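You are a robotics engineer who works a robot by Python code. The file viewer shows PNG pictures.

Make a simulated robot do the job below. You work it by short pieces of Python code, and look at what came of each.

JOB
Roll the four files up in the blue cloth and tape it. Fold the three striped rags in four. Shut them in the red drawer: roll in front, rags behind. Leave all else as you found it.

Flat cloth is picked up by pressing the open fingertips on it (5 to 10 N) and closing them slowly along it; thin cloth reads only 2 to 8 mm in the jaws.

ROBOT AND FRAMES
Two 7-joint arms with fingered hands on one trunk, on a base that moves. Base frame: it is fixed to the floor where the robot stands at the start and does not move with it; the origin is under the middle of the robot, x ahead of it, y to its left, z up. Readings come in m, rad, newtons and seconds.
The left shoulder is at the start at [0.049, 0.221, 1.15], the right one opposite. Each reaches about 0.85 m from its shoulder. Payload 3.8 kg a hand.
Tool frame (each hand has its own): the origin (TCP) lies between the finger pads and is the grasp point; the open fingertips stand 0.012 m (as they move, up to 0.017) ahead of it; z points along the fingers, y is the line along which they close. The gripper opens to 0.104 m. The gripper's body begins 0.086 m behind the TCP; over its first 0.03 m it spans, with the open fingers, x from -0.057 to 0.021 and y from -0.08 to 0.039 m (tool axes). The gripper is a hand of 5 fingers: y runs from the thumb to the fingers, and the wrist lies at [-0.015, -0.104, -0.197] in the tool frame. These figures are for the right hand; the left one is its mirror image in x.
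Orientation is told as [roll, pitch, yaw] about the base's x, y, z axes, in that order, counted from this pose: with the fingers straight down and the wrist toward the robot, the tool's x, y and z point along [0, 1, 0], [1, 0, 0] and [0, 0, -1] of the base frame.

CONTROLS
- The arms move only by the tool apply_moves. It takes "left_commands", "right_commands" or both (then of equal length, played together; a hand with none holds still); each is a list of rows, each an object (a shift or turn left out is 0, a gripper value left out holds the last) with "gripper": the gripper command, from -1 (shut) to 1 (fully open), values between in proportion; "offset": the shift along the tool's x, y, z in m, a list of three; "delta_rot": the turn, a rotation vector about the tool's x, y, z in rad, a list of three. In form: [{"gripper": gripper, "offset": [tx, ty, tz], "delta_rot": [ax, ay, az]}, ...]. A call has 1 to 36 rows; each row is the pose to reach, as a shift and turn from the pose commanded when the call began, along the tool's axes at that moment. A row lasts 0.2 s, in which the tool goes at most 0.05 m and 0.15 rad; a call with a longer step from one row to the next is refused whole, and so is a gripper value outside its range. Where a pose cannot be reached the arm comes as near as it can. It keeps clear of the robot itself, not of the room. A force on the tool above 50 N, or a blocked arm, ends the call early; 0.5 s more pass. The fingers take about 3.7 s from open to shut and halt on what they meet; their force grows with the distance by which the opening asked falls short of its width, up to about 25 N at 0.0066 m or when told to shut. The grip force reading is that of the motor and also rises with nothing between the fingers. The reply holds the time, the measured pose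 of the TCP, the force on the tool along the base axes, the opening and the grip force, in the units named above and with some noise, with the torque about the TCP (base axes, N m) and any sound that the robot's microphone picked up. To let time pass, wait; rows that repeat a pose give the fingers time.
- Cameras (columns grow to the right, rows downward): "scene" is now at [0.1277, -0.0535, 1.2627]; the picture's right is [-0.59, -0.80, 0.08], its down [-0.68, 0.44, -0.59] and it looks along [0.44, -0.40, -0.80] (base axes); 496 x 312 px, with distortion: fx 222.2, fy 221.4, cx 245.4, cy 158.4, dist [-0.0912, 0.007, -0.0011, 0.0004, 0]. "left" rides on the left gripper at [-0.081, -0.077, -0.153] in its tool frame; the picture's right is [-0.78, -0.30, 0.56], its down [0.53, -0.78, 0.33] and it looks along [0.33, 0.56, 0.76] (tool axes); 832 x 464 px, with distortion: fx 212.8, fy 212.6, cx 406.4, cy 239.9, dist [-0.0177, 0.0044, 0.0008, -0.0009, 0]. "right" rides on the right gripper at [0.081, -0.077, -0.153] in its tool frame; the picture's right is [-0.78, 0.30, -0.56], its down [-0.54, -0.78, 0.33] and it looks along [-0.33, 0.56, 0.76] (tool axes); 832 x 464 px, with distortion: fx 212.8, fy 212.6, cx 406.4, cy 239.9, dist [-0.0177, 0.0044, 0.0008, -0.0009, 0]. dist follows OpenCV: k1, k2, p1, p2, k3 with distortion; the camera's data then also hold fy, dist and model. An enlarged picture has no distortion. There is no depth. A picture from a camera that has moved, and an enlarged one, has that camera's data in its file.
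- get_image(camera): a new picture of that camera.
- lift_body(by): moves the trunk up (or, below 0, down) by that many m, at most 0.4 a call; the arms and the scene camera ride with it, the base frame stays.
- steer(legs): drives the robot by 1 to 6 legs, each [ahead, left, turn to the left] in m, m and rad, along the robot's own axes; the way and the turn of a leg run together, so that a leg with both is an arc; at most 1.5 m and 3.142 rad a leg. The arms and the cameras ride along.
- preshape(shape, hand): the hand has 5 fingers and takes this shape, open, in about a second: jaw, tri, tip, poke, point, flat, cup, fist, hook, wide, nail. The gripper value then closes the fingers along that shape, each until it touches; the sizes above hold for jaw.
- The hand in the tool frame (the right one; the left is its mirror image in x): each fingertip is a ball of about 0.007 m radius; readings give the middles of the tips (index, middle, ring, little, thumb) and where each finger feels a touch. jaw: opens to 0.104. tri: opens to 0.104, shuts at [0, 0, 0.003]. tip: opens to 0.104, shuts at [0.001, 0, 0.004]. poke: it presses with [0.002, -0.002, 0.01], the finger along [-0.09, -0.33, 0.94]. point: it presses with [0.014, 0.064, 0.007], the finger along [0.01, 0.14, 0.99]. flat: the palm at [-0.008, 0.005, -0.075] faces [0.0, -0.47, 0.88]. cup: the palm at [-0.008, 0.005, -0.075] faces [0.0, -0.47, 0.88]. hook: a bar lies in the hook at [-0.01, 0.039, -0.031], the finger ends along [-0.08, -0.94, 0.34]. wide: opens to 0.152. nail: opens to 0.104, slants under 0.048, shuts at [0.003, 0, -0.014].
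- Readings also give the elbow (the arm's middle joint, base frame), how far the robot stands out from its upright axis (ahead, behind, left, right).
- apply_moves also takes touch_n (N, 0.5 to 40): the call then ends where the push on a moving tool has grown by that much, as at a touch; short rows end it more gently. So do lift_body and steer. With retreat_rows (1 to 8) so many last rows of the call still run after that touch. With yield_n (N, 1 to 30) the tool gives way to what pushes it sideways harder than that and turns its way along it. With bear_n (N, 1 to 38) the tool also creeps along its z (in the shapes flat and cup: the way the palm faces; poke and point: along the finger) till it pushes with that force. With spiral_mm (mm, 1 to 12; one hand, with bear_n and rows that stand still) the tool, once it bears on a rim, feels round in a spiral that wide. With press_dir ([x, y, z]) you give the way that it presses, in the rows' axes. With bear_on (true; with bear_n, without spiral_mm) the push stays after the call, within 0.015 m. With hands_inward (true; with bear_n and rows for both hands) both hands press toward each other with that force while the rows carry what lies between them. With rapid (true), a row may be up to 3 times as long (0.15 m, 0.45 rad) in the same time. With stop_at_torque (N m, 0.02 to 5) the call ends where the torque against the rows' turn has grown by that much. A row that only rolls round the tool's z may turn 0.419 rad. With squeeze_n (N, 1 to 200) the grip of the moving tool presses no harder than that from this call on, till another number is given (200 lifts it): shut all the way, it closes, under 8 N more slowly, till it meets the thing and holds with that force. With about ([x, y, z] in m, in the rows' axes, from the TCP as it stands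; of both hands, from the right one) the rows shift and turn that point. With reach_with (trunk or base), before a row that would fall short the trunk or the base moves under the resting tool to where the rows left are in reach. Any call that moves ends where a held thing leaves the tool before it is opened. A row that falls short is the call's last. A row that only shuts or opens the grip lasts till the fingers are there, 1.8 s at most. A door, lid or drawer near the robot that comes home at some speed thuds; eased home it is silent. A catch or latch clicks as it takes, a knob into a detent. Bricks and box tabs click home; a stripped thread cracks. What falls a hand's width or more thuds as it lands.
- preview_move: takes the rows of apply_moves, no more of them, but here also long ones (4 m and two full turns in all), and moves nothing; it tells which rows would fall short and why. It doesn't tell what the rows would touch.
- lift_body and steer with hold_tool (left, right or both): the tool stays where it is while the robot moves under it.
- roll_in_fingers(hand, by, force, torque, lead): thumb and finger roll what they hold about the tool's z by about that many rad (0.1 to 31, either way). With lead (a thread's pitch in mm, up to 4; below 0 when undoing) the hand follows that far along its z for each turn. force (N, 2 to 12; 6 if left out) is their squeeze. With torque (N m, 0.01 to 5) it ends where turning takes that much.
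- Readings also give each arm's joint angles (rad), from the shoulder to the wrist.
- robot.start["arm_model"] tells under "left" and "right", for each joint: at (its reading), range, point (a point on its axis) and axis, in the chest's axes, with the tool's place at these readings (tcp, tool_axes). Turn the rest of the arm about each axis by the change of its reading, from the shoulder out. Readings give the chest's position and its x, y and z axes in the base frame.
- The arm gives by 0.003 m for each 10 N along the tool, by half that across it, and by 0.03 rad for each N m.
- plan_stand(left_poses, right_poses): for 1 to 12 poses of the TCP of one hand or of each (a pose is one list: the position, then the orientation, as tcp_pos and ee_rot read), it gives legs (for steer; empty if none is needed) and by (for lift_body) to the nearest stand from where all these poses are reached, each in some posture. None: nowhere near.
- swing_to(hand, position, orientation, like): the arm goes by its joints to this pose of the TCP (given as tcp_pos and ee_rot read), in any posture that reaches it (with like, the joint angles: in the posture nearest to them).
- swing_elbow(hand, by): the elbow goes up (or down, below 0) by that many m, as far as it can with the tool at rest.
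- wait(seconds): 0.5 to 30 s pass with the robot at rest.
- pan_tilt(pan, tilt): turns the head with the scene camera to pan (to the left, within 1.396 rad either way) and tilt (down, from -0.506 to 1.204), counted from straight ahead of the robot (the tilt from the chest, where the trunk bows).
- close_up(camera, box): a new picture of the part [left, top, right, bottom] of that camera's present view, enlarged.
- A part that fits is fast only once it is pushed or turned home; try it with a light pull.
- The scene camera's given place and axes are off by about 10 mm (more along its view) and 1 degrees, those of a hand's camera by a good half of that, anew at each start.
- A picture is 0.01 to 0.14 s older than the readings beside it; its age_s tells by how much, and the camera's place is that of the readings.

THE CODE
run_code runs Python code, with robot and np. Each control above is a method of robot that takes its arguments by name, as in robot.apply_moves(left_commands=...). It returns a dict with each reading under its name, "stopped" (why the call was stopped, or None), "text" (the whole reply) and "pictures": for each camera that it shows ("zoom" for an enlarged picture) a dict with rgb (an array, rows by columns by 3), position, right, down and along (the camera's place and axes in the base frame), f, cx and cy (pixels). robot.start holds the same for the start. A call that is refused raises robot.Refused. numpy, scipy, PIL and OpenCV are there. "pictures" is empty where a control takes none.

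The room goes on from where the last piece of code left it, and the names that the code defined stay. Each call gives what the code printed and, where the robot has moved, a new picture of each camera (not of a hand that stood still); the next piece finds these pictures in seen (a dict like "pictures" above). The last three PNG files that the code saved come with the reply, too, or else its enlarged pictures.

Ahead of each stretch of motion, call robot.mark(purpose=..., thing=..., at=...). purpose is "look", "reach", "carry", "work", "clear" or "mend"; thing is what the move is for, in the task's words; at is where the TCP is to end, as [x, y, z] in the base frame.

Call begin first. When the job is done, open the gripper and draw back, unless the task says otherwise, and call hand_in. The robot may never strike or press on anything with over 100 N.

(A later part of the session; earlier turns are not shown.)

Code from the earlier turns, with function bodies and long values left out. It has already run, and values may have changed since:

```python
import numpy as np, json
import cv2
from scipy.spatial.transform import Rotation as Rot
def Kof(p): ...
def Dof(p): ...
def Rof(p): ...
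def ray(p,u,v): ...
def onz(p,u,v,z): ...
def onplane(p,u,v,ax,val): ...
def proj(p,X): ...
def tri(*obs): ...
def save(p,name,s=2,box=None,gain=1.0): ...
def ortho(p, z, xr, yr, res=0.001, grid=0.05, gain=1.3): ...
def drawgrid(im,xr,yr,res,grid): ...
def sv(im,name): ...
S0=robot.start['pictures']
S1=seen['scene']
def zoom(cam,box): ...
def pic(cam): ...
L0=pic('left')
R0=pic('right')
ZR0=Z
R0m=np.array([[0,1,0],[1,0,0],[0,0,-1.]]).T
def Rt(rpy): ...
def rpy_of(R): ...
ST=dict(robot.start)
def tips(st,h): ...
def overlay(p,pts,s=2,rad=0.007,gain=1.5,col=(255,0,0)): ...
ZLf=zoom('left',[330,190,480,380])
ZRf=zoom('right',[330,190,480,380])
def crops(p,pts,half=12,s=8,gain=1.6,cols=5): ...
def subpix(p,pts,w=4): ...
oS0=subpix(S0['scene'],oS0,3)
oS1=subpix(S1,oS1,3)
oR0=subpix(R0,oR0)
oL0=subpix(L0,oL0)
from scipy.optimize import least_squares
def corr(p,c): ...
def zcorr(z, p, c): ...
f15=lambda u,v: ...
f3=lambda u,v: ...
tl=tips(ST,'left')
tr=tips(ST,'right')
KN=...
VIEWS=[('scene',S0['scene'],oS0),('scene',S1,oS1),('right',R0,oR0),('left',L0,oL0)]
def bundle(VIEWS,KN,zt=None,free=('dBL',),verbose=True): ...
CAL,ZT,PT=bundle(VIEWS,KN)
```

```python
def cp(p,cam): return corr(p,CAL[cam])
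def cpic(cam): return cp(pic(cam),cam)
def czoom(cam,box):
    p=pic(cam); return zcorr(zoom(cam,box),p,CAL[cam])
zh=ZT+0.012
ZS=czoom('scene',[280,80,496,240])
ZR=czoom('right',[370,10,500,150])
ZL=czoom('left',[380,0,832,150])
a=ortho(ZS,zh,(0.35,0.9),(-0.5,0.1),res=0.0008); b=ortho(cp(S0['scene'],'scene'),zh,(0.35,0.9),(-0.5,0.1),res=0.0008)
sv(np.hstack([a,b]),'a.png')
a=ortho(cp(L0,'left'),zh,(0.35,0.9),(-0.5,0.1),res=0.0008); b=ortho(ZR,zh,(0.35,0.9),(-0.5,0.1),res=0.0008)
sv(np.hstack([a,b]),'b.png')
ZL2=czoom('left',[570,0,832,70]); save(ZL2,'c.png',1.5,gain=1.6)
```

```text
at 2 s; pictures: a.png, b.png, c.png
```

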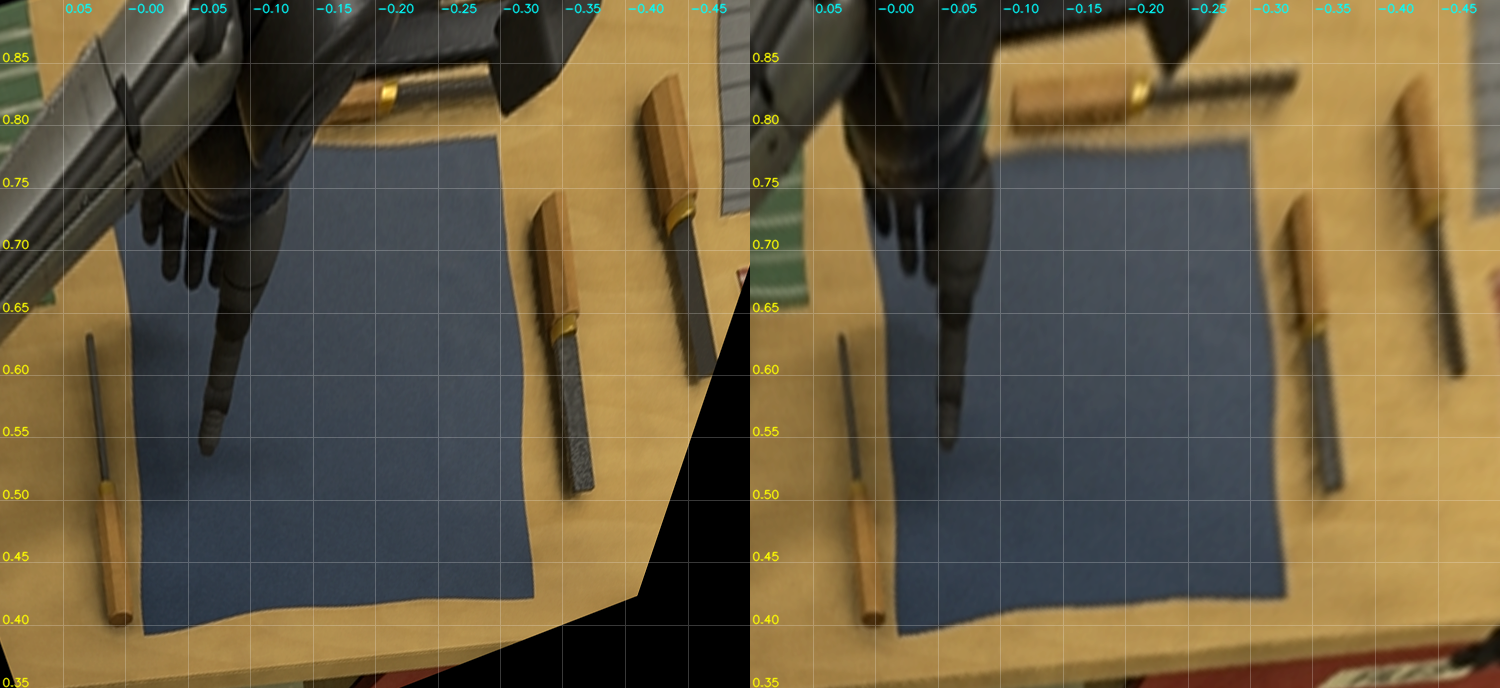

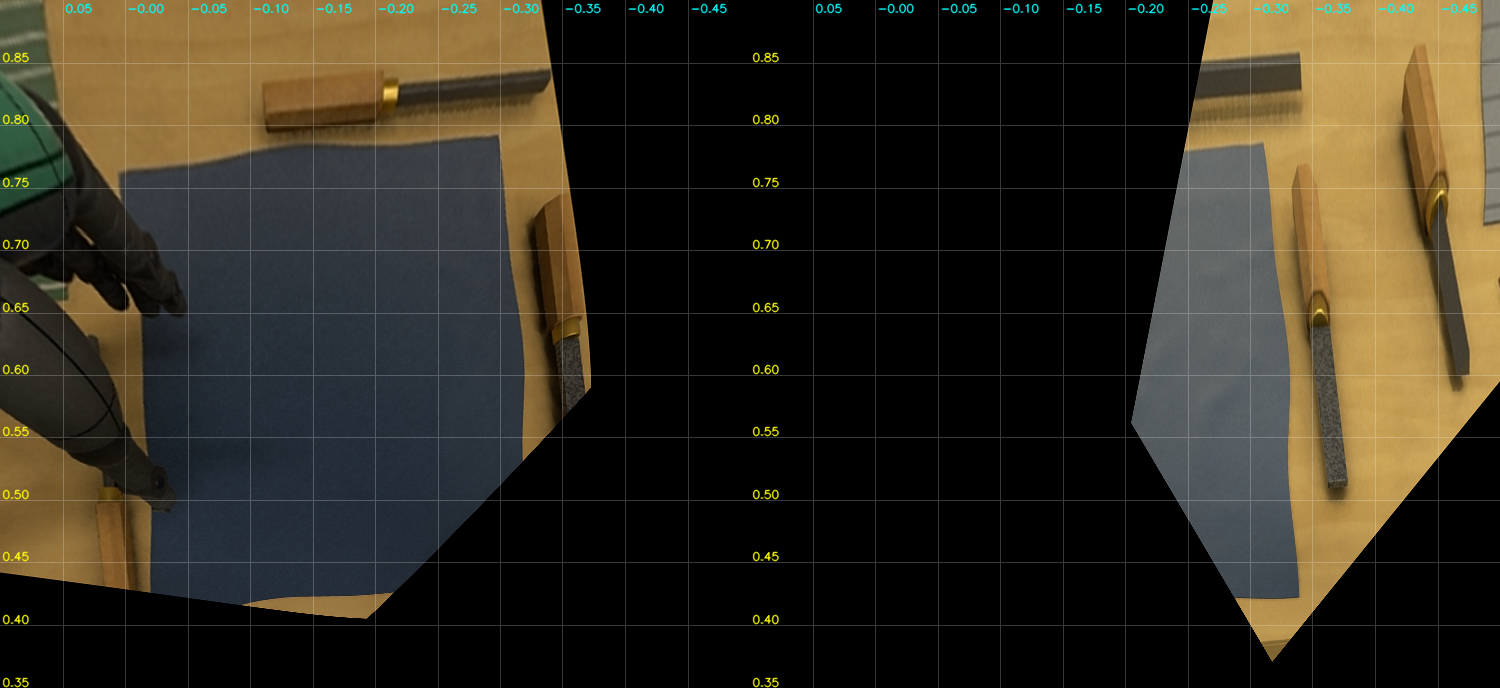

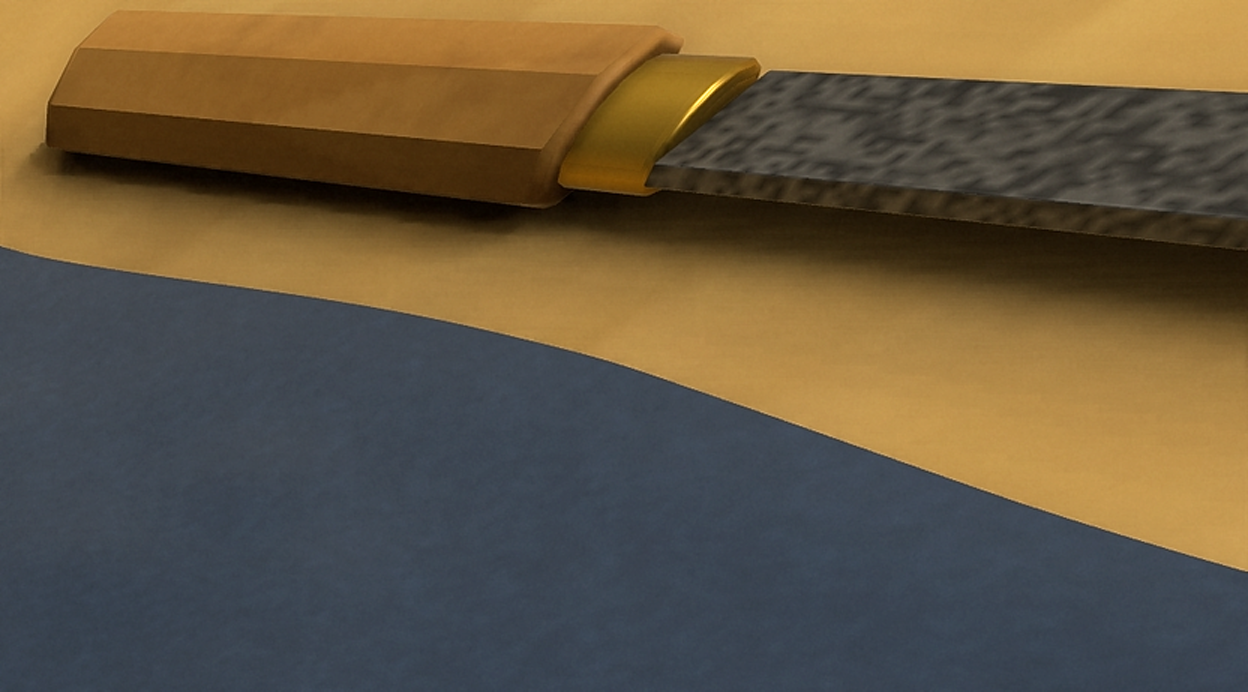

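```python
R0c=cp(R0,'right');S0c=cp(S0['scene'],'scene');S1c=cp(S1,'scene');L0c=cp(L0,'left')
a=ortho(R0c,0.0,(-0.6,1.1),(-1.6,0.6),res=0.003,grid=0.1,gain=1.6); b=ortho(S1c,0.0,(-0.6,1.1),(-0.9,1.0),res=0.003,grid=0.1,gain=1.8)
sv(np.hstack([b,a]),'a.png')
ZR0c=zcorr(ZR0,R0,CAL['right'])
for n,(a,b) in dict(hL=((627,412),(835,428)),hR=((781,493),(903,378)),bL=((612,465),(853,446)),bR=((768,541),(922,397)),labBL=((633,380),(829,408))).items():
    print(n,tri((ZR0c,*f15(*a)),(S0c,*f3(*b))))
print('dBR', onplane(S0c,*f3(982,357),2,0.652))
print('table front',[onz(S0c,*f3(*q),ZT) for q in [(1088,208),(700,440),(0,850)]],[onz(ZR0c,*f15(*q),ZT) for q in [(200,0),(770,330)]], onz(S0c,*f3(757,26),ZT), onz(S1c,219,53,ZT))
print('base',onz(R0c,185,340,0.25),onz(R0c,205,340,0.08),onz(S0c,*f3(775,810),0.1))
print(tri((R0c,186,312),(S0c,*f3(778,806))))
AM=robot.start['arm_model']
def fk(h,q):
    m=AM[h];R=np.eye(3);t=np.zeros(3);pts=[];axs=[]
    for i in range(7):
        a=np.array(m['axis'][i]);a/=np.linalg.norm(a);p=np.array(m['point'][i])
        pts.append(R@p+t);axs.append(R@a)
        Ri=Rot.from_rotvec(a*(q[i]-m['at'][i])).as_matrix()
        t=t+R@(p-Ri@p);R=R@Ri
    return R@np.array(m['tcp'])+t,R@np.array(m['tool_axes']).T,np.array(pts),np.array(axs)
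print(fk('right',np.array([0,0,0,0.035,0,0,0]))[2])
for h in('left','right'):
    p,R,pts,axs=fk(h,np.array(AM[h]['at'])); print(h,(pts-p)@R,axs[6]@R)
```

```text
hL (array([ 0.4085, -0.4436,  0.732 ]), [0.0037, 0.0037])
hR (array([ 0.4242, -0.5627,  0.731 ]), [0.001, 0.001])
bL (array([ 0.384 , -0.4541,  0.7168]), [0.0013, 0.0013])
bR (array([ 0.3946, -0.5702,  0.7211]), [0.0001, 0.0001])
labBL (array([ 0.4126, -0.4319,  0.7631]), [0.0006, 0.0006])
dBR [ 0.442  -0.7671  0.652 ]
table front [array([ 0.451 , -0.8649,  0.8592]), array([ 0.3813, -0.2484,  0.8592]), array([0.3363, 0.2568, 0.8592])] [array([ 0.3761, -0.2426,  0.8592]), array([ 0.4121, -0.4552,  0.8592])] [ 1.0679 -0.7946  0.8592] [0.9347 0.4718 0.8592]
base [ 0.151  -0.2515  0.25  ] [ 0.1519 -0.2712  0.08  ] [ 0.1617 -0.2887  0.1   ]
(array([ 0.1806, -0.2379,  0.3641]), [0.0287, 0.0287])
[[ 0.0397 -0.152   0.0002]
 [ 0.0397 -0.221   0.0003]
 [ 0.0398 -0.221  -0.0872]
 [ 0.0695 -0.221  -0.2916]
 [ 0.0436 -0.221  -0.3976]
 [ 0.0514 -0.2211 -0.6204]
 [ 0.0534 -0.2211 -0.6754]]
left [[ 0.2072 -0.5095 -0.2246]
 [ 0.2762 -0.5099 -0.2242]
 [ 0.2873 -0.4355 -0.1792]
 [ 0.2879 -0.2513 -0.0859]
 [ 0.2033 -0.1872 -0.1111]
 [ 0.0149 -0.1044 -0.1973]
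 [ 0.015  -0.0713 -0.1533]] [-0.     -0.6018 -0.7986]
right [[ 0.289  -0.2466 -0.2431]
 [ 0.22   -0.2464 -0.2429]
 [ 0.1685 -0.2685 -0.3102]
 [ 0.027  -0.3028 -0.4566]
 [-0.0052 -0.2339 -0.3785]
 [-0.0151 -0.1044 -0.1972]
 [-0.015  -0.0713 -0.1533]] [0.     0.6018 0.7986]
at 2 s; pictures: a.png
```

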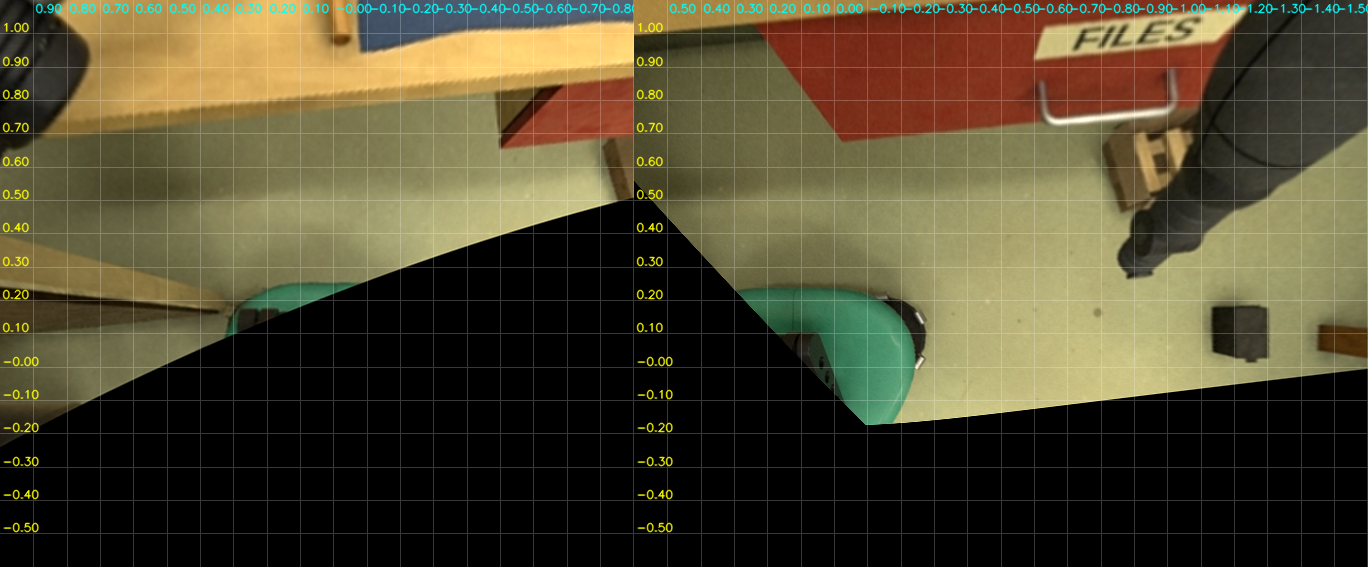

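```python
robot.mark(purpose='look',thing='room beside the bench',at=[0.5563,-0.0574,0.9217])
r=robot.pan_tilt(pan=1.15,tilt=0.45)
S2=cpic('scene'); save(S2,'a.png',2.5,gain=1.6)
```

```text
at 3 s; pictures: scene, a.png
```

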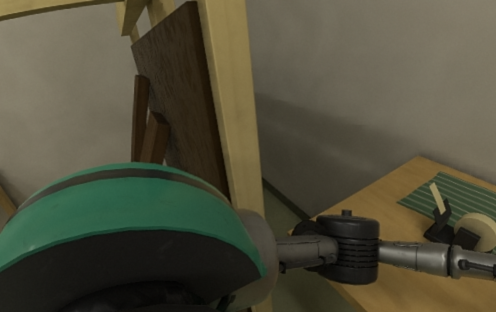

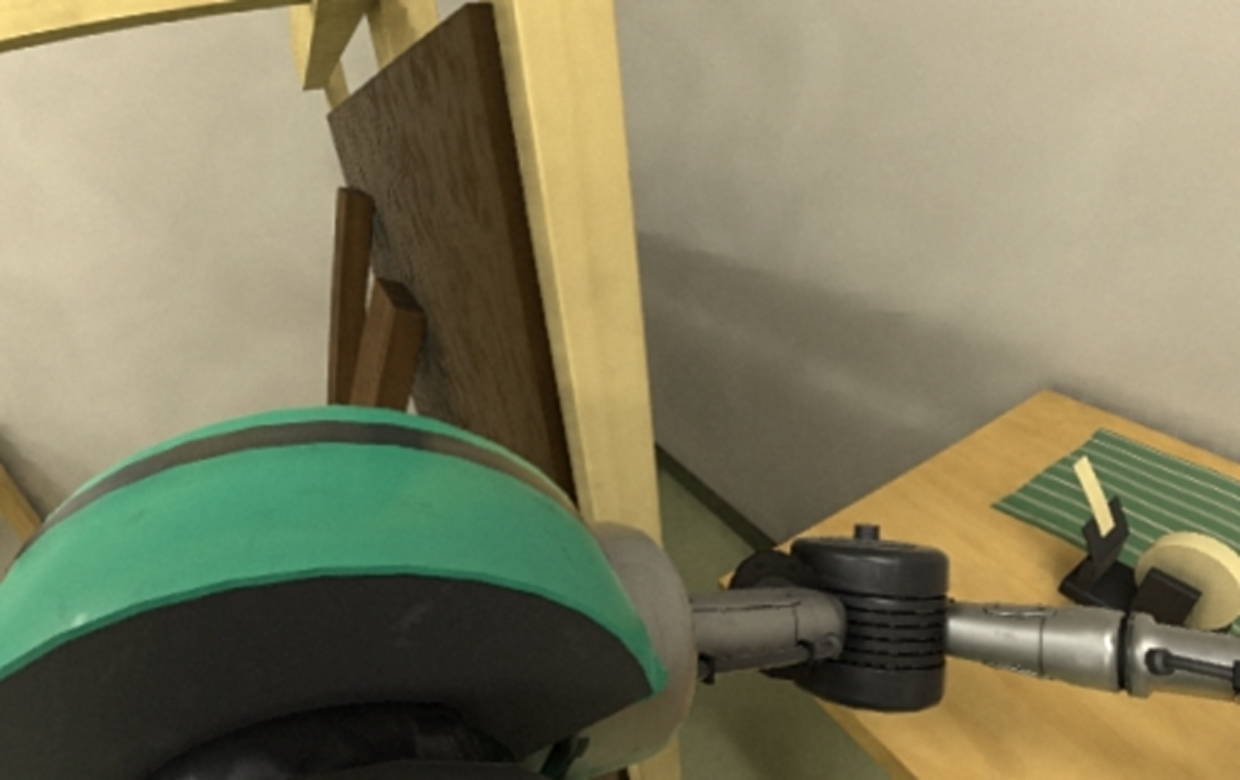

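```python
ZT2=czoom('scene',[400,160,496,260]); save(ZT2,'a.png',2,gain=1.5)
print(S2['position'],S1c['position'])
for q in [(245,0),(265,210),(200,0),(232,205)]:
    o,d=ray(S2,*q); print(q,o+d*(0.42-o[1])/d[1])
print(onz(S1c,205,292,0),onz(S1c,197,297,0))
def ik(h,pc,Rc,q0,iters=60,w=None):
    lo,hi=np.array(AM[h]['range']).T;q=np.array(q0,float)
    for _ in range(iters):
        p,R,pts,axs=fk(h,q); e=np.r_[pc-p,0.3*Rot.from_matrix(Rc@R.T).as_rotvec()]
        if np.linalg.norm(e)<2e-4: break
        J=np.vstack([np.cross(axs,p-pts).T,0.3*axs.T])
        dq=J.T@np.linalg.solve(J@J.T+1e-4*np.eye(6),e); dq*=min(1,0.3/np.abs(dq).max())
        q=np.clip(q+dq,lo+0.02,hi-0.02)
    return q,np.linalg.norm(e),pts
d2r=np.pi/180
YB=5.3*d2r
def P6(p,r=0,pi=0,y=0): return [float(a) for a in p]+[r*d2r,pi*d2r,y*d2r]
zt=ZT+0.011
tests={
 'files':([P6((0.475,0.012,zt),0,0,-84),P6((0.67,-0.346,zt),0,0,-82.5),P6((0.55,-0.21,zt),0,0,5),P6((0.55,-0.12,zt),0,0,5)],[P6((0.76,-0.439,zt),0,0,100),P6((0.822,-0.18,zt),0,0,5),P6((0.55,-0.21,zt),0,0,5)]),
 'roll':([P6((0.43,-0.06,zt),0,0,5),P6((0.6,-0.05,zt+.03),0,70,5),P6((0.78,-0.05,zt),0,0,5)],[P6((0.45,-0.28,zt),0,0,5),P6((0.62,-0.27,zt+.03),0,70,5),P6((0.8,-0.27,zt),0,0,5)]),
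 'gray':([P6((0.76,-0.51,zt),0,0,5),P6((0.99,-0.50,zt),0,0,5)],[P6((0.78,-0.77,zt),0,0,5),P6((1.0,-0.77,zt),0,0,5)]),
 'green':([P6((0.66,0.33,zt),0,0,5),P6((0.89,0.35,zt),0,0,5)],[P6((0.69,0.08,zt),0,0,5),P6((0.92,0.1,zt),0,0,5)])}
for k,(l,r_) in tests.items():
    r=robot.plan_stand(left_poses=l,right_poses=r_); print(k,r['text'])
```

```text
[0.1098 0.0778 1.3059] [0.1378 0.0164 1.2759]
(245, 0) [0.2587 0.42   1.3548]
(265, 210) [0.2609 0.42   0.9593]
(200, 0) [0.1939 0.42   1.3587]
(232, 205) [0.1887 0.42   1.0061]
[0.1883 0.3166 0.    ] [0.1513 0.3438 0.    ]
files legs: [[0.15, -0.45, 0.0], [0.0, 0.0, 0.262]]
by: -0.2
roll legs: None
by: None
gray legs: None
by: None
green legs: [[0.6, 0.675, 0.0], [0.0, 0.0, -1.047]]
by: -0.1
at 3 s; pictures: scene, a.png
```

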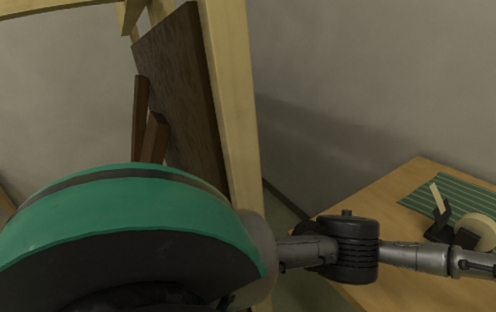

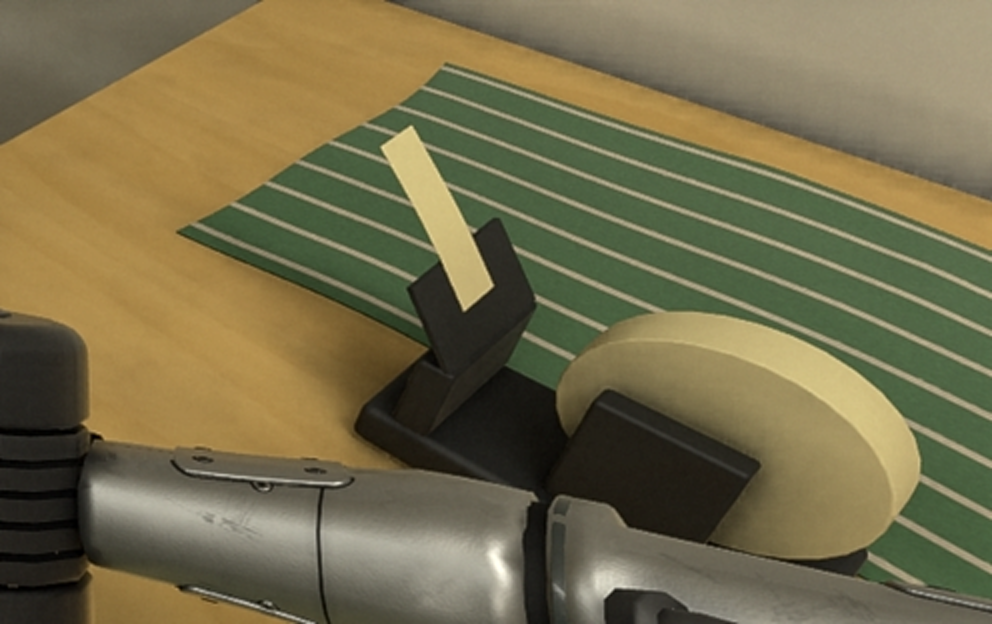

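```python
def plane(p,a,b):
    o,d1=ray(p,*a);_,d2=ray(p,*b);n=np.cross(d1,d2);n/=np.linalg.norm(n);return n,n@o
n1,c1=plane(S1c,(0,75),(205,292));n2,c2=plane(S2,(245,0),(265,210))
for z in(0,0.6,1.2): print('post edge',np.linalg.solve([n1,n2,[0,0,1]],[c1,c2,z]))
LOG=[]
def upd(r):
    global ST
    for k,v in r.items():
        if k not in('pictures','text'): ST[k]=v
    LOG.append({k:v for k,v in r.items() if k!='pictures'})
    return r
def brief(hs=('left','right')):
    s='t=%.1f stop=%s'%(ST['time_s'],ST.get('stopped'))
    for h in hs:
        s+='\n %s p=%s rpy=%s F=%s open=%.4f gf=%.1f elb=%s q=%s'%(h[0].upper(),ST[h+'_tcp_pos'],np.round(np.array(ST[h+'_ee_rot'])/d2r,1),ST[h+'_contact_force'],ST[h+'_opening'],ST[h+'_grasp_force'],np.round(ST[h+'_elbow'],2),np.round(ST[h+'_joint angles'],2))
    print(s)
robot.mark(purpose='reach',thing='files',at=[0.556,-0.057,1.02])
r=upd(robot.lift_body(by=0.10)); print(r['text'])
r=upd(robot.pan_tilt(pan=0.0,tilt=0.9))
```

```text
post edge [0.1355 0.1199 0.    ]
post edge [0.1778 0.2246 0.6   ]
post edge [0.2201 0.3294 1.2   ]
time_s: 5.0
left_tcp_pos: [0.5563, -0.0578, 1.0202]
left_ee_rot: [0.007, 0.009, -0.007]
left_contact_force: [0.1, -0.1, 0.0]
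left_ft_torque: [0.0, 0.02, 0.01]
left_opening: 0.1037
left_grasp_force: 0.0
left_shape: jaw
left_fingertips: [[-0.0059, 0.0578, 0.0034], [0.0119, 0.0591, 0.0047], [0.0286, 0.0611, 0.0004], [0.0435, 0.0566, -0.0185], [0.0007, -0.0588, 0.0014]]
left_joint angles: [0.894, -0.07, -0.749, 1.436, 0.093, -1.639, 0.744]
left_elbow: [0.2551, 0.1798, 1.0808]
right_tcp_pos: [0.2956, -0.4435, 1.0068]
right_ee_rot: [0.0, 0.002, -0.002]
right_contact_force: [0.1, 0.0, 0.0]
right_ft_torque: [0.02, 0.02, 0.01]
right_opening: 0.1037
right_grasp_force: 0.0
right_shape: jaw
right_fingertips: [[0.0058, 0.0588, 0.0029], [-0.0105, 0.0589, 0.0041], [-0.0285, 0.0593, 0.0012], [-0.0428, 0.0571, -0.0192], [-0.0004, -0.0585, 0.0015]]
right_joint angles: [0.302, 2.443, -1.014, 2.354, 1.117, 0.007, 0.871]
right_elbow: [-0.015, -0.428, 1.461]
trunk travel left (down, up): [-0.328, 0.128]
robot x, y, heading: [-0.0026, -0.0005, -0.003]
stands out: [0.64, 0.32, 0.29, 0.51]
chest position: [-0.0166, -0.0007, 1.2575]
chest axes: [[0.999, 0.0, -0.0451], [0.0, 1.0, 0.0006], [0.0451, -0.0006, 0.999]]
head pan, tilt: [1.148, 0.452]
at 7 s; pictures: scene, right, left
```

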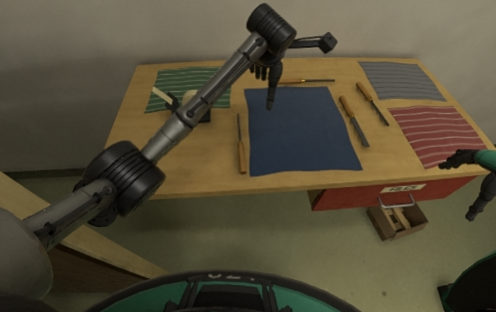

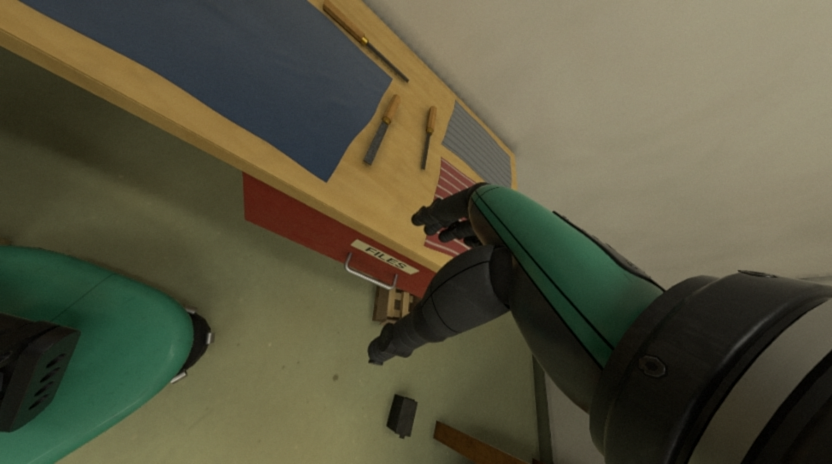

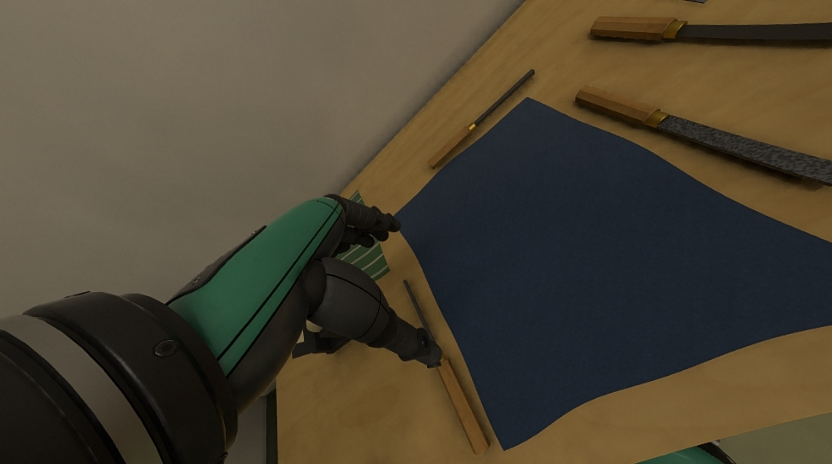

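```python
S3=pic('scene');R1=pic('right');L1=pic('left')
def autopick(p,cam,keys,w=4):
    q=cp(p,cam); o={k:tuple(proj(q,PT[k])[0]) for k in keys}; o2=subpix(p,o,w)
    print(cam,{k:np.round(np.array(o2[k])-o[k],1).tolist() for k in keys}); return o2
oS3=autopick(S3,'scene',['bNL','bNR','bFR','bFL','gFL','gFR','gNL','gNR','rFL','rFR','rNL','yNL','yFL','yFR','yNR'],3)
oR1=autopick(R1,'right',['bNR','bFR','rFL','rNL','yNL','yFL','dBL'])
oL1=autopick(L1,'left',['bNL','bFR','gNR','gFR'])
sv(crops(S3,oS3),'a.png');sv(np.vstack([crops(R1,oR1),crops(L1,oL1)]),'b.png')
```

```text
scene {'bNL': [0.2, 0.0], 'bNR': [-0.5, -0.2], 'bFR': [-0.4, 0.5], 'bFL': [0.6, -0.1], 'gFL': [0.1, 0.2], 'gFR': [-0.0, -0.0], 'gNL': [0.1, 0.2], 'gNR': [-0.2, 0.0], 'rFL': [-0.3, -0.0], 'rFR': [0.6, 0.2], 'rNL': [0.6, 0.7], 'yNL': [-0.2, -0.1], 'yFL': [0.0, 0.0], 'yFR': [0.4, -0.1], 'yNR': [-0.1, 0.0]}
right {'bNR': [0.6, -1.8], 'bFR': [0.5, -1.4], 'rFL': [0.3, -1.2], 'rNL': [0.2, -0.4], 'yNL': [0.6, -1.1], 'yFL': [3.0, -2.2], 'dBL': [0.9, -1.9]}
left {'bNL': [0.0, -0.0], 'bFR': [1.8, 0.1], 'gNR': [1.3, 1.7], 'gFR': [1.1, -0.1]}
at 7 s; pictures: a.png, b.png
```

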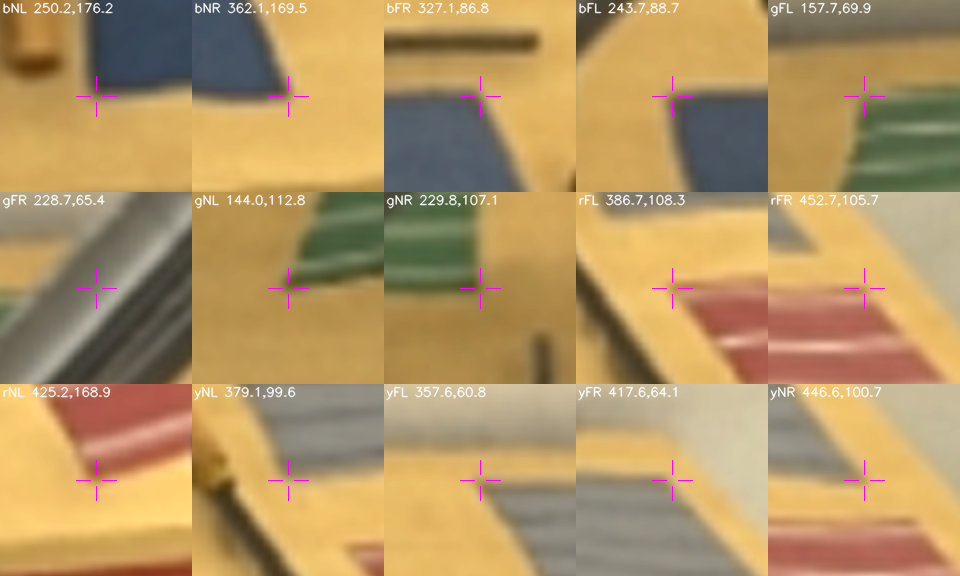

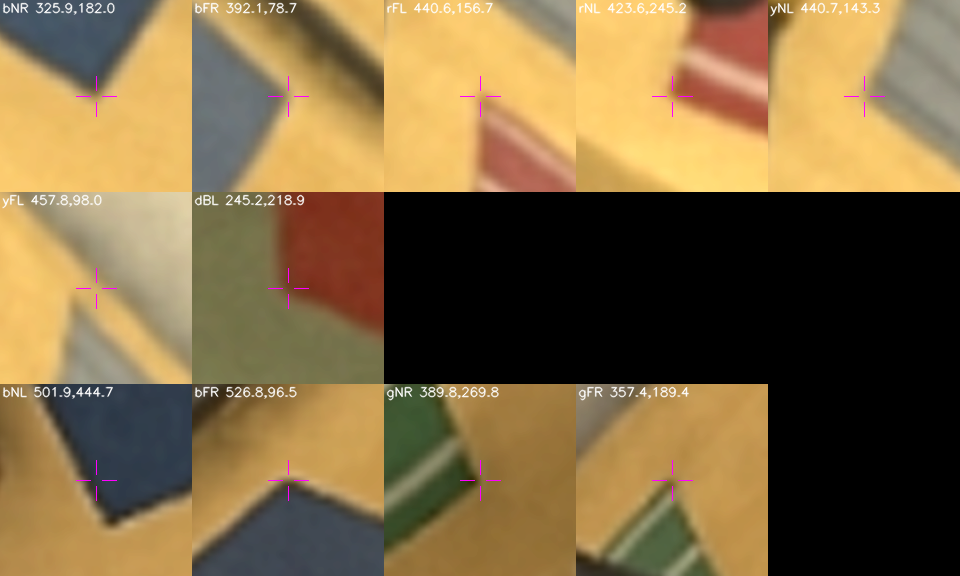

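```python
oS3.pop('gFR'); oR1.update(yFL=(455.0,99.6),dBL=(244.1,219.0),yNL=(441.4,143.3)); oL1.update(bNL=(503.3,450.2))
VIEWS=[('scene',S0['scene'],oS0),('scene',S1,oS1),('right',R0,oR0),('left',L0,oL0),('scene',S3,oS3),('right',R1,oR1),('left',L1,oL1)]
CAL,ZT,PT=bundle(VIEWS,KN)
ZSf=czoom('scene',[225,65,405,185]); save(ZSf,'c.png',2.5,gain=1.4)
zh=ZT+0.0105
a=ortho(ZSf,zh,(0.35,0.9),(-0.5,0.1),res=0.0008); b=ortho(cp(L1,'left'),zh,(0.35,0.9),(-0.5,0.1),res=0.0008,gain=1.7)
sv(np.hstack([a,b]),'a.png')
ZLd=czoom('left',[560,0,832,200]); save(ZLd,'b.png',1.5,gain=1.7)
```

```text
cost 19.40610085976372 z 0.8611772955364672 max 2.029681086395275
{'scene': array([-0.0062, -0.0155, -0.0304,  0.0124,  0.0044, -0.015 ]), 'left': array([-0.0006, -0.0065, -0.0027,  0.0011,  0.0011,  0.0052]), 'right': array([-0.0077,  0.0036, -0.0018,  0.0003,  0.0049,  0.0101])}
bFL [0.7773 0.0142 0.8612]
bFR [ 0.8103 -0.3058  0.8609]
bNL [ 0.3996 -0.0173  0.8613]
bNR [ 0.4314 -0.3359  0.8612]
dBL [ 0.3899 -0.2378  0.6546]
gFL [0.8973 0.3752 0.8612]
gFR [0.9342 0.0812 0.8611]
gNL [0.6386 0.3506 0.8612]
gNR [0.6729 0.0567 0.8612]
rFL [ 0.6992 -0.5048  0.8612]
rFR [ 0.7404 -0.8004  0.8612]
rNL [ 0.4402 -0.5347  0.8612]
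rNR [ 0.4789 -0.8268  0.8612]
yFL [ 1.0099 -0.4832  0.8614]
yFR [ 1.0241 -0.7803  0.8612]
yNL [ 0.7467 -0.4921  0.8611]
yNR [ 0.7678 -0.7891  0.8612]
at 7 s; pictures: c.png, a.png, b.png
```

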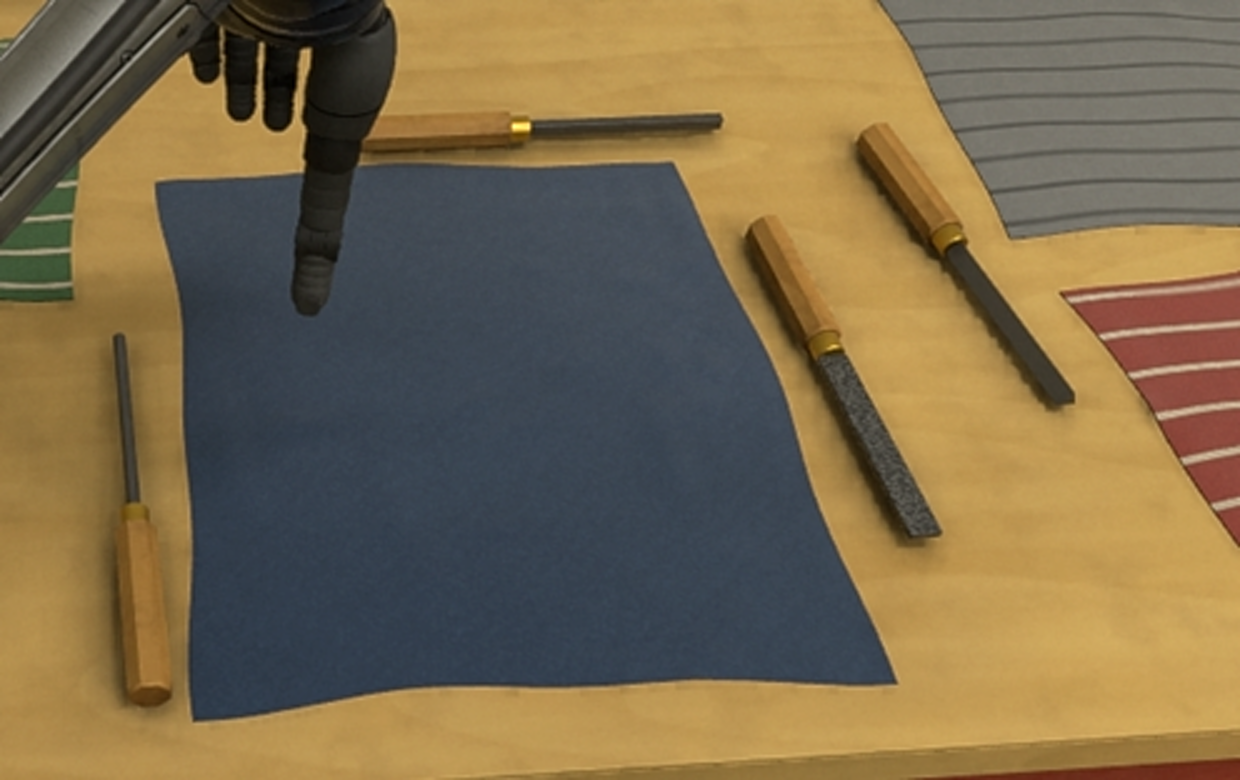

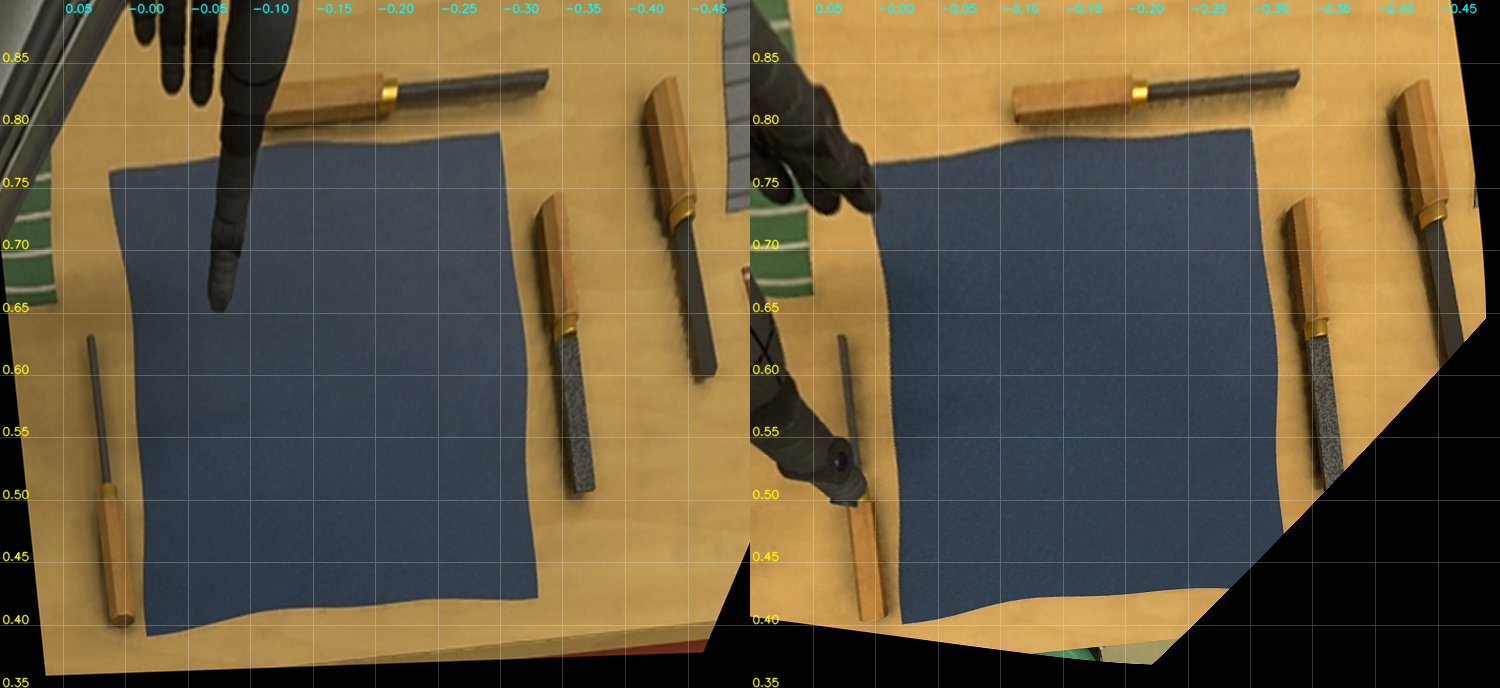

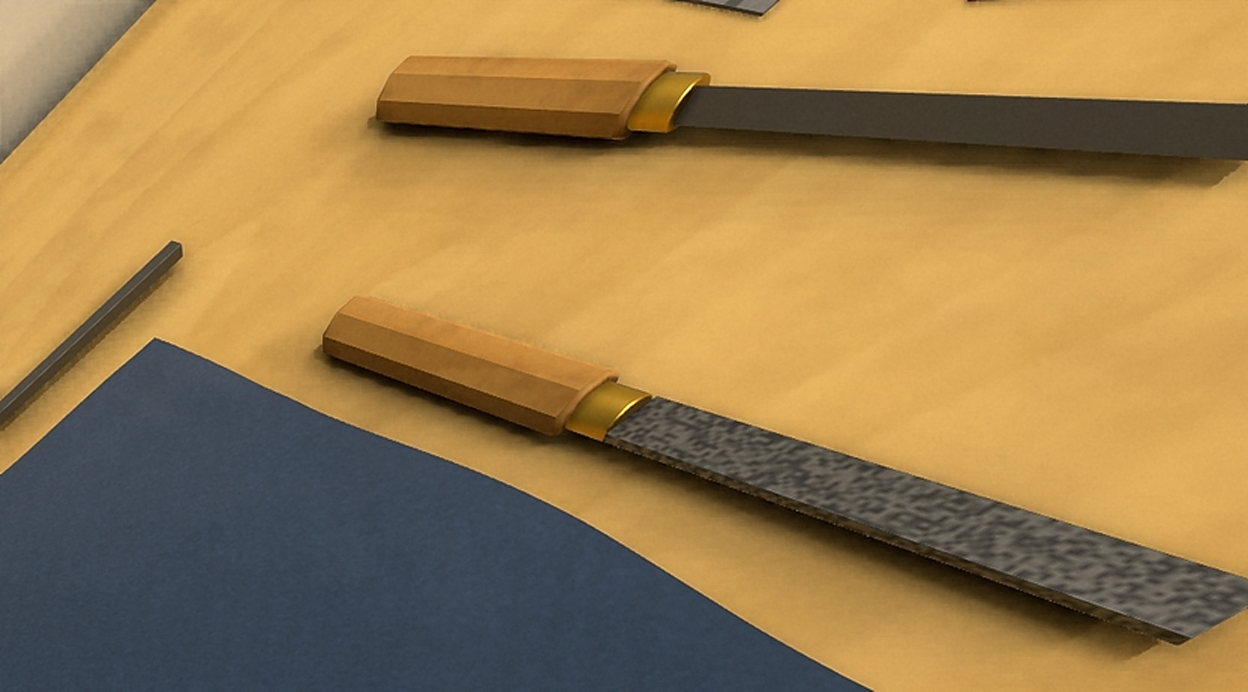

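```python
UH=np.array([np.cos(YB),np.sin(YB),0]);VH=np.array([-np.sin(YB),np.cos(YB),0]);OB=np.array([0.4155,-0.1766,0]);EZ=np.array([0,0,1.])
def B(u,v,h=0): return OB+u*UH+v*VH+EZ*(ZT+h)
def toB(p): d=np.array(p)-OB; return np.array([d@UH,d@VH,p[2]-ZT])
def Rd(r=0,p=0,y=0): return Rt(np.array([r,p,y])*d2r)       # degrees, base frame
def RB(r=0,p=0,y=0): return Rot.from_euler('z',YB).as_matrix()@Rd(r,p,y)   # degrees, bench frame
def chest_at(x,y,hd,lift):
    Rz=Rot.from_euler('z',hd).as_matrix(); pit=0.1378-0.927*lift
    return np.array([x,y,0])+Rz@np.array([0.0126-0.266*lift,0,1.1555+1.02*lift]),Rz@Rot.from_euler('y',pit).as_matrix()
def chest_now(): return np.array(ST['chest position']),np.array(ST['chest axes']).T
rng=np.random.default_rng(0)
def solve(h,p,R,ch,n=12,q0=None):
    cpos,cR=ch; pc=cR.T@(np.array(p)-cpos);Rc=cR.T@R; lo,hi=np.array(AM[h]['range']).T; out=[]
    for i in range(n):
        qq=np.array(q0 if (i==0 and q0 is not None) else lo+(hi-lo)*(0.15+0.7*rng.random(7)))
        q,e,pts=ik(h,pc,Rc,qq)
        if e<1e-3: out.append((float(np.min(np.minimum(q-lo,hi-q))),q,cR@pts[3]+cpos))
    out.sort(key=lambda t:-t[0]); return out
def wdist(h,p,R,ch):
    cpos,cR=ch; s=1 if h=='left' else -1
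    return np.linalg.norm(np.array(p)+R@np.array([0.015*s,-0.1044,-0.1973])-(cpos+cR@np.array([0.0397,0.221*s,0])))
FILES={'A':((0.402,0.003),(0.631,0.027)),'B':((0.816,-0.111),(0.837,-0.338)),'C':((0.736,-0.339),(0.507,-0.367)),'D':((0.828,-0.428),(0.599,-0.466))}
def fpos(k,s):
    a,b=np.array(FILES[k]);d=(b-a)/np.linalg.norm(b-a);return np.r_[a+d*s,ZT+0.012],np.degrees(np.arctan2(d[1],d[0]))
for u,v,lift in [(-0.27,0,0.1),(-0.25,-0.05,0.1),(-0.23,-0.05,0.1),(-0.27,-0.05,0.05)]:
    b=B(u,v);ch=chest_at(b[0],b[1],YB,lift);print('stand',u,v,lift,b[:2])
    for h,k,off in [('left','A',-90),('left','C',90),('right','C',-90),('right','D',-90),('left','B',90),('right','B',90),('right','A',90)]:
        p,a=fpos(k,0.07);R=Rd(0,0,a+off);s=solve(h,p,R,ch,5)
        print('  ',h,k,round(wdist(h,p,R,ch),3),(round(s[0][0],2),s[0][1].round(2),s[0][2].round(2)) if s else None)
```

```text
stand -0.27 0 0.1 [ 0.1467 -0.2015]
   left A 0.385 (0.51, array([ 0.24,  1.03, -0.55,  2.  , -1.64,  1.16,  2.1 ]), array([0.19, 0.27, 1.1 ]))
   left C 0.609 (0.13, array([ 1.04, -0.28, -0.96,  0.61,  1.16, -1.07, -0.95]), array([ 0.4 , -0.06,  1.12]))
   right C 0.535 (0.45, array([ 0.65,  0.5 , -0.44,  1.26, -1.86,  1.55,  1.79]), array([ 0.38, -0.53,  1.06]))
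   right D 0.638 None
   left B 0.626 None
   right B 0.598 None
   right A 0.484 (0.57, array([ 1.1 ,  0.17, -1.56,  1.55,  1.2 , -0.86, -0.24]), array([ 0.45, -0.42,  1.11]))
stand -0.25 -0.05 0.1 [ 0.1712 -0.2495]
   left A 0.38 (0.03, array([ 1.95, -0.38,  2.54,  2.03,  1.67,  1.34,  0.04]), array([ 0.45, -0.09,  1.32]))
   left C 0.568 (0.46, array([ 1.36,  0.06, -1.77,  1.03,  1.92, -0.73, -0.79]), array([ 0.46, -0.01,  1.18]))
   right C 0.512 (0.94, array([ 1.08,  0.78, -1.32,  1.4 , -1.31,  1.07,  1.93]), array([ 0.43, -0.63,  1.15]))
   right D 0.607 (0.6, array([ 1.27,  0.54, -1.48,  0.64,  2.13, -1.32, -1.73]), array([ 0.48, -0.57,  1.17]))
   left B 0.591 (0.02, array([ 0.81, -0.29, -0.19,  0.84,  2.84,  1.04, -2.75]), array([ 0.4 , -0.09,  1.08]))
   right B 0.596 (0.05, array([ 0.84, -0.35, -0.12,  0.78, -0.39, -1.01,  0.39]), array([ 0.42, -0.34,  1.09]))
   right A 0.504 (0.38, array([ 1.32, -0.02, -1.82,  1.45,  1.34, -0.66, -0.06]), array([ 0.49, -0.41,  1.17]))
stand -0.23 -0.05 0.1 [ 0.1911 -0.2476]
   left A 0.364 (0.34, array([-0.19,  0.55,  0.12,  2.09,  1.22, -1.67, -1.26]), array([0.15, 0.13, 1.01]))
   left C 0.552 (0.52, array([ 1.25,  0.12, -1.61,  1.16,  1.65, -0.8 , -0.66]), array([0.47, 0.01, 1.15]))
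   right C 0.493 None
   right D 0.589 (0.73, array([ 1.23,  0.66, -1.45,  0.86, -1.05,  1.27,  1.49]), array([ 0.48, -0.6 ,  1.17]))
   left B 0.573 (0.53, array([ 1.03,  0.12, -1.12,  1.  ,  0.41, -1.08,  0.89]), array([0.45, 0.01, 1.1 ]))
   right B 0.579 (0.52, array([ 1.32,  0.12, -1.68,  0.95,  0.8 , -0.93,  1.15]), array([ 0.52, -0.45,  1.17]))
   right A 0.491 (0.05, array([ 0.9 ,  0.01, -1.42,  1.52, -2.18,  1.  ,  2.95]), array([ 0.46, -0.42,  1.07]))
stand -0.27 -0.05 0.05 [ 0.1513 -0.2513]
   left A 0.363 (0.42, array([ 1.39,  1.45, -1.7 ,  2.09,  1.97, -0.9 , -1.19]), array([0.2 , 0.26, 1.18]))
   left C 0.559 (0.39, array([ 1.03, -0.01, -0.97,  1.1 ,  1.16, -1.22, -0.74]), array([ 0.42, -0.03,  1.04]))
   right C 0.502 (0.48, array([ 0.76,  0.55, -0.57,  1.46,  1.37, -1.53, -1.12]), array([ 0.4 , -0.59,  1.02]))
   right D 0.6 (0.46, array([ 1.17,  0.52, -0.85,  0.74, -1.54,  1.55,  1.55]), array([ 0.46, -0.57,  1.1 ]))
   left B 0.582 (0.48, array([ 1.65,  0.08, -2.06,  0.92,  1.24, -0.8 ,  1.14]), array([ 0.46, -0.  ,  1.19]))
   right B 0.588 (0.37, array([ 1.29,  0.07, -1.31,  0.86, -2.5 ,  1.06, -2.24]), array([ 0.48, -0.43,  1.1 ]))
   right A 0.491 (0.24, array([ 0.66, -0.17, -0.98,  1.52,  0.7 , -1.37, -0.45]), array([ 0.37, -0.38,  0.97]))
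at 7 s; pictures: none, as the robot has not moved
```

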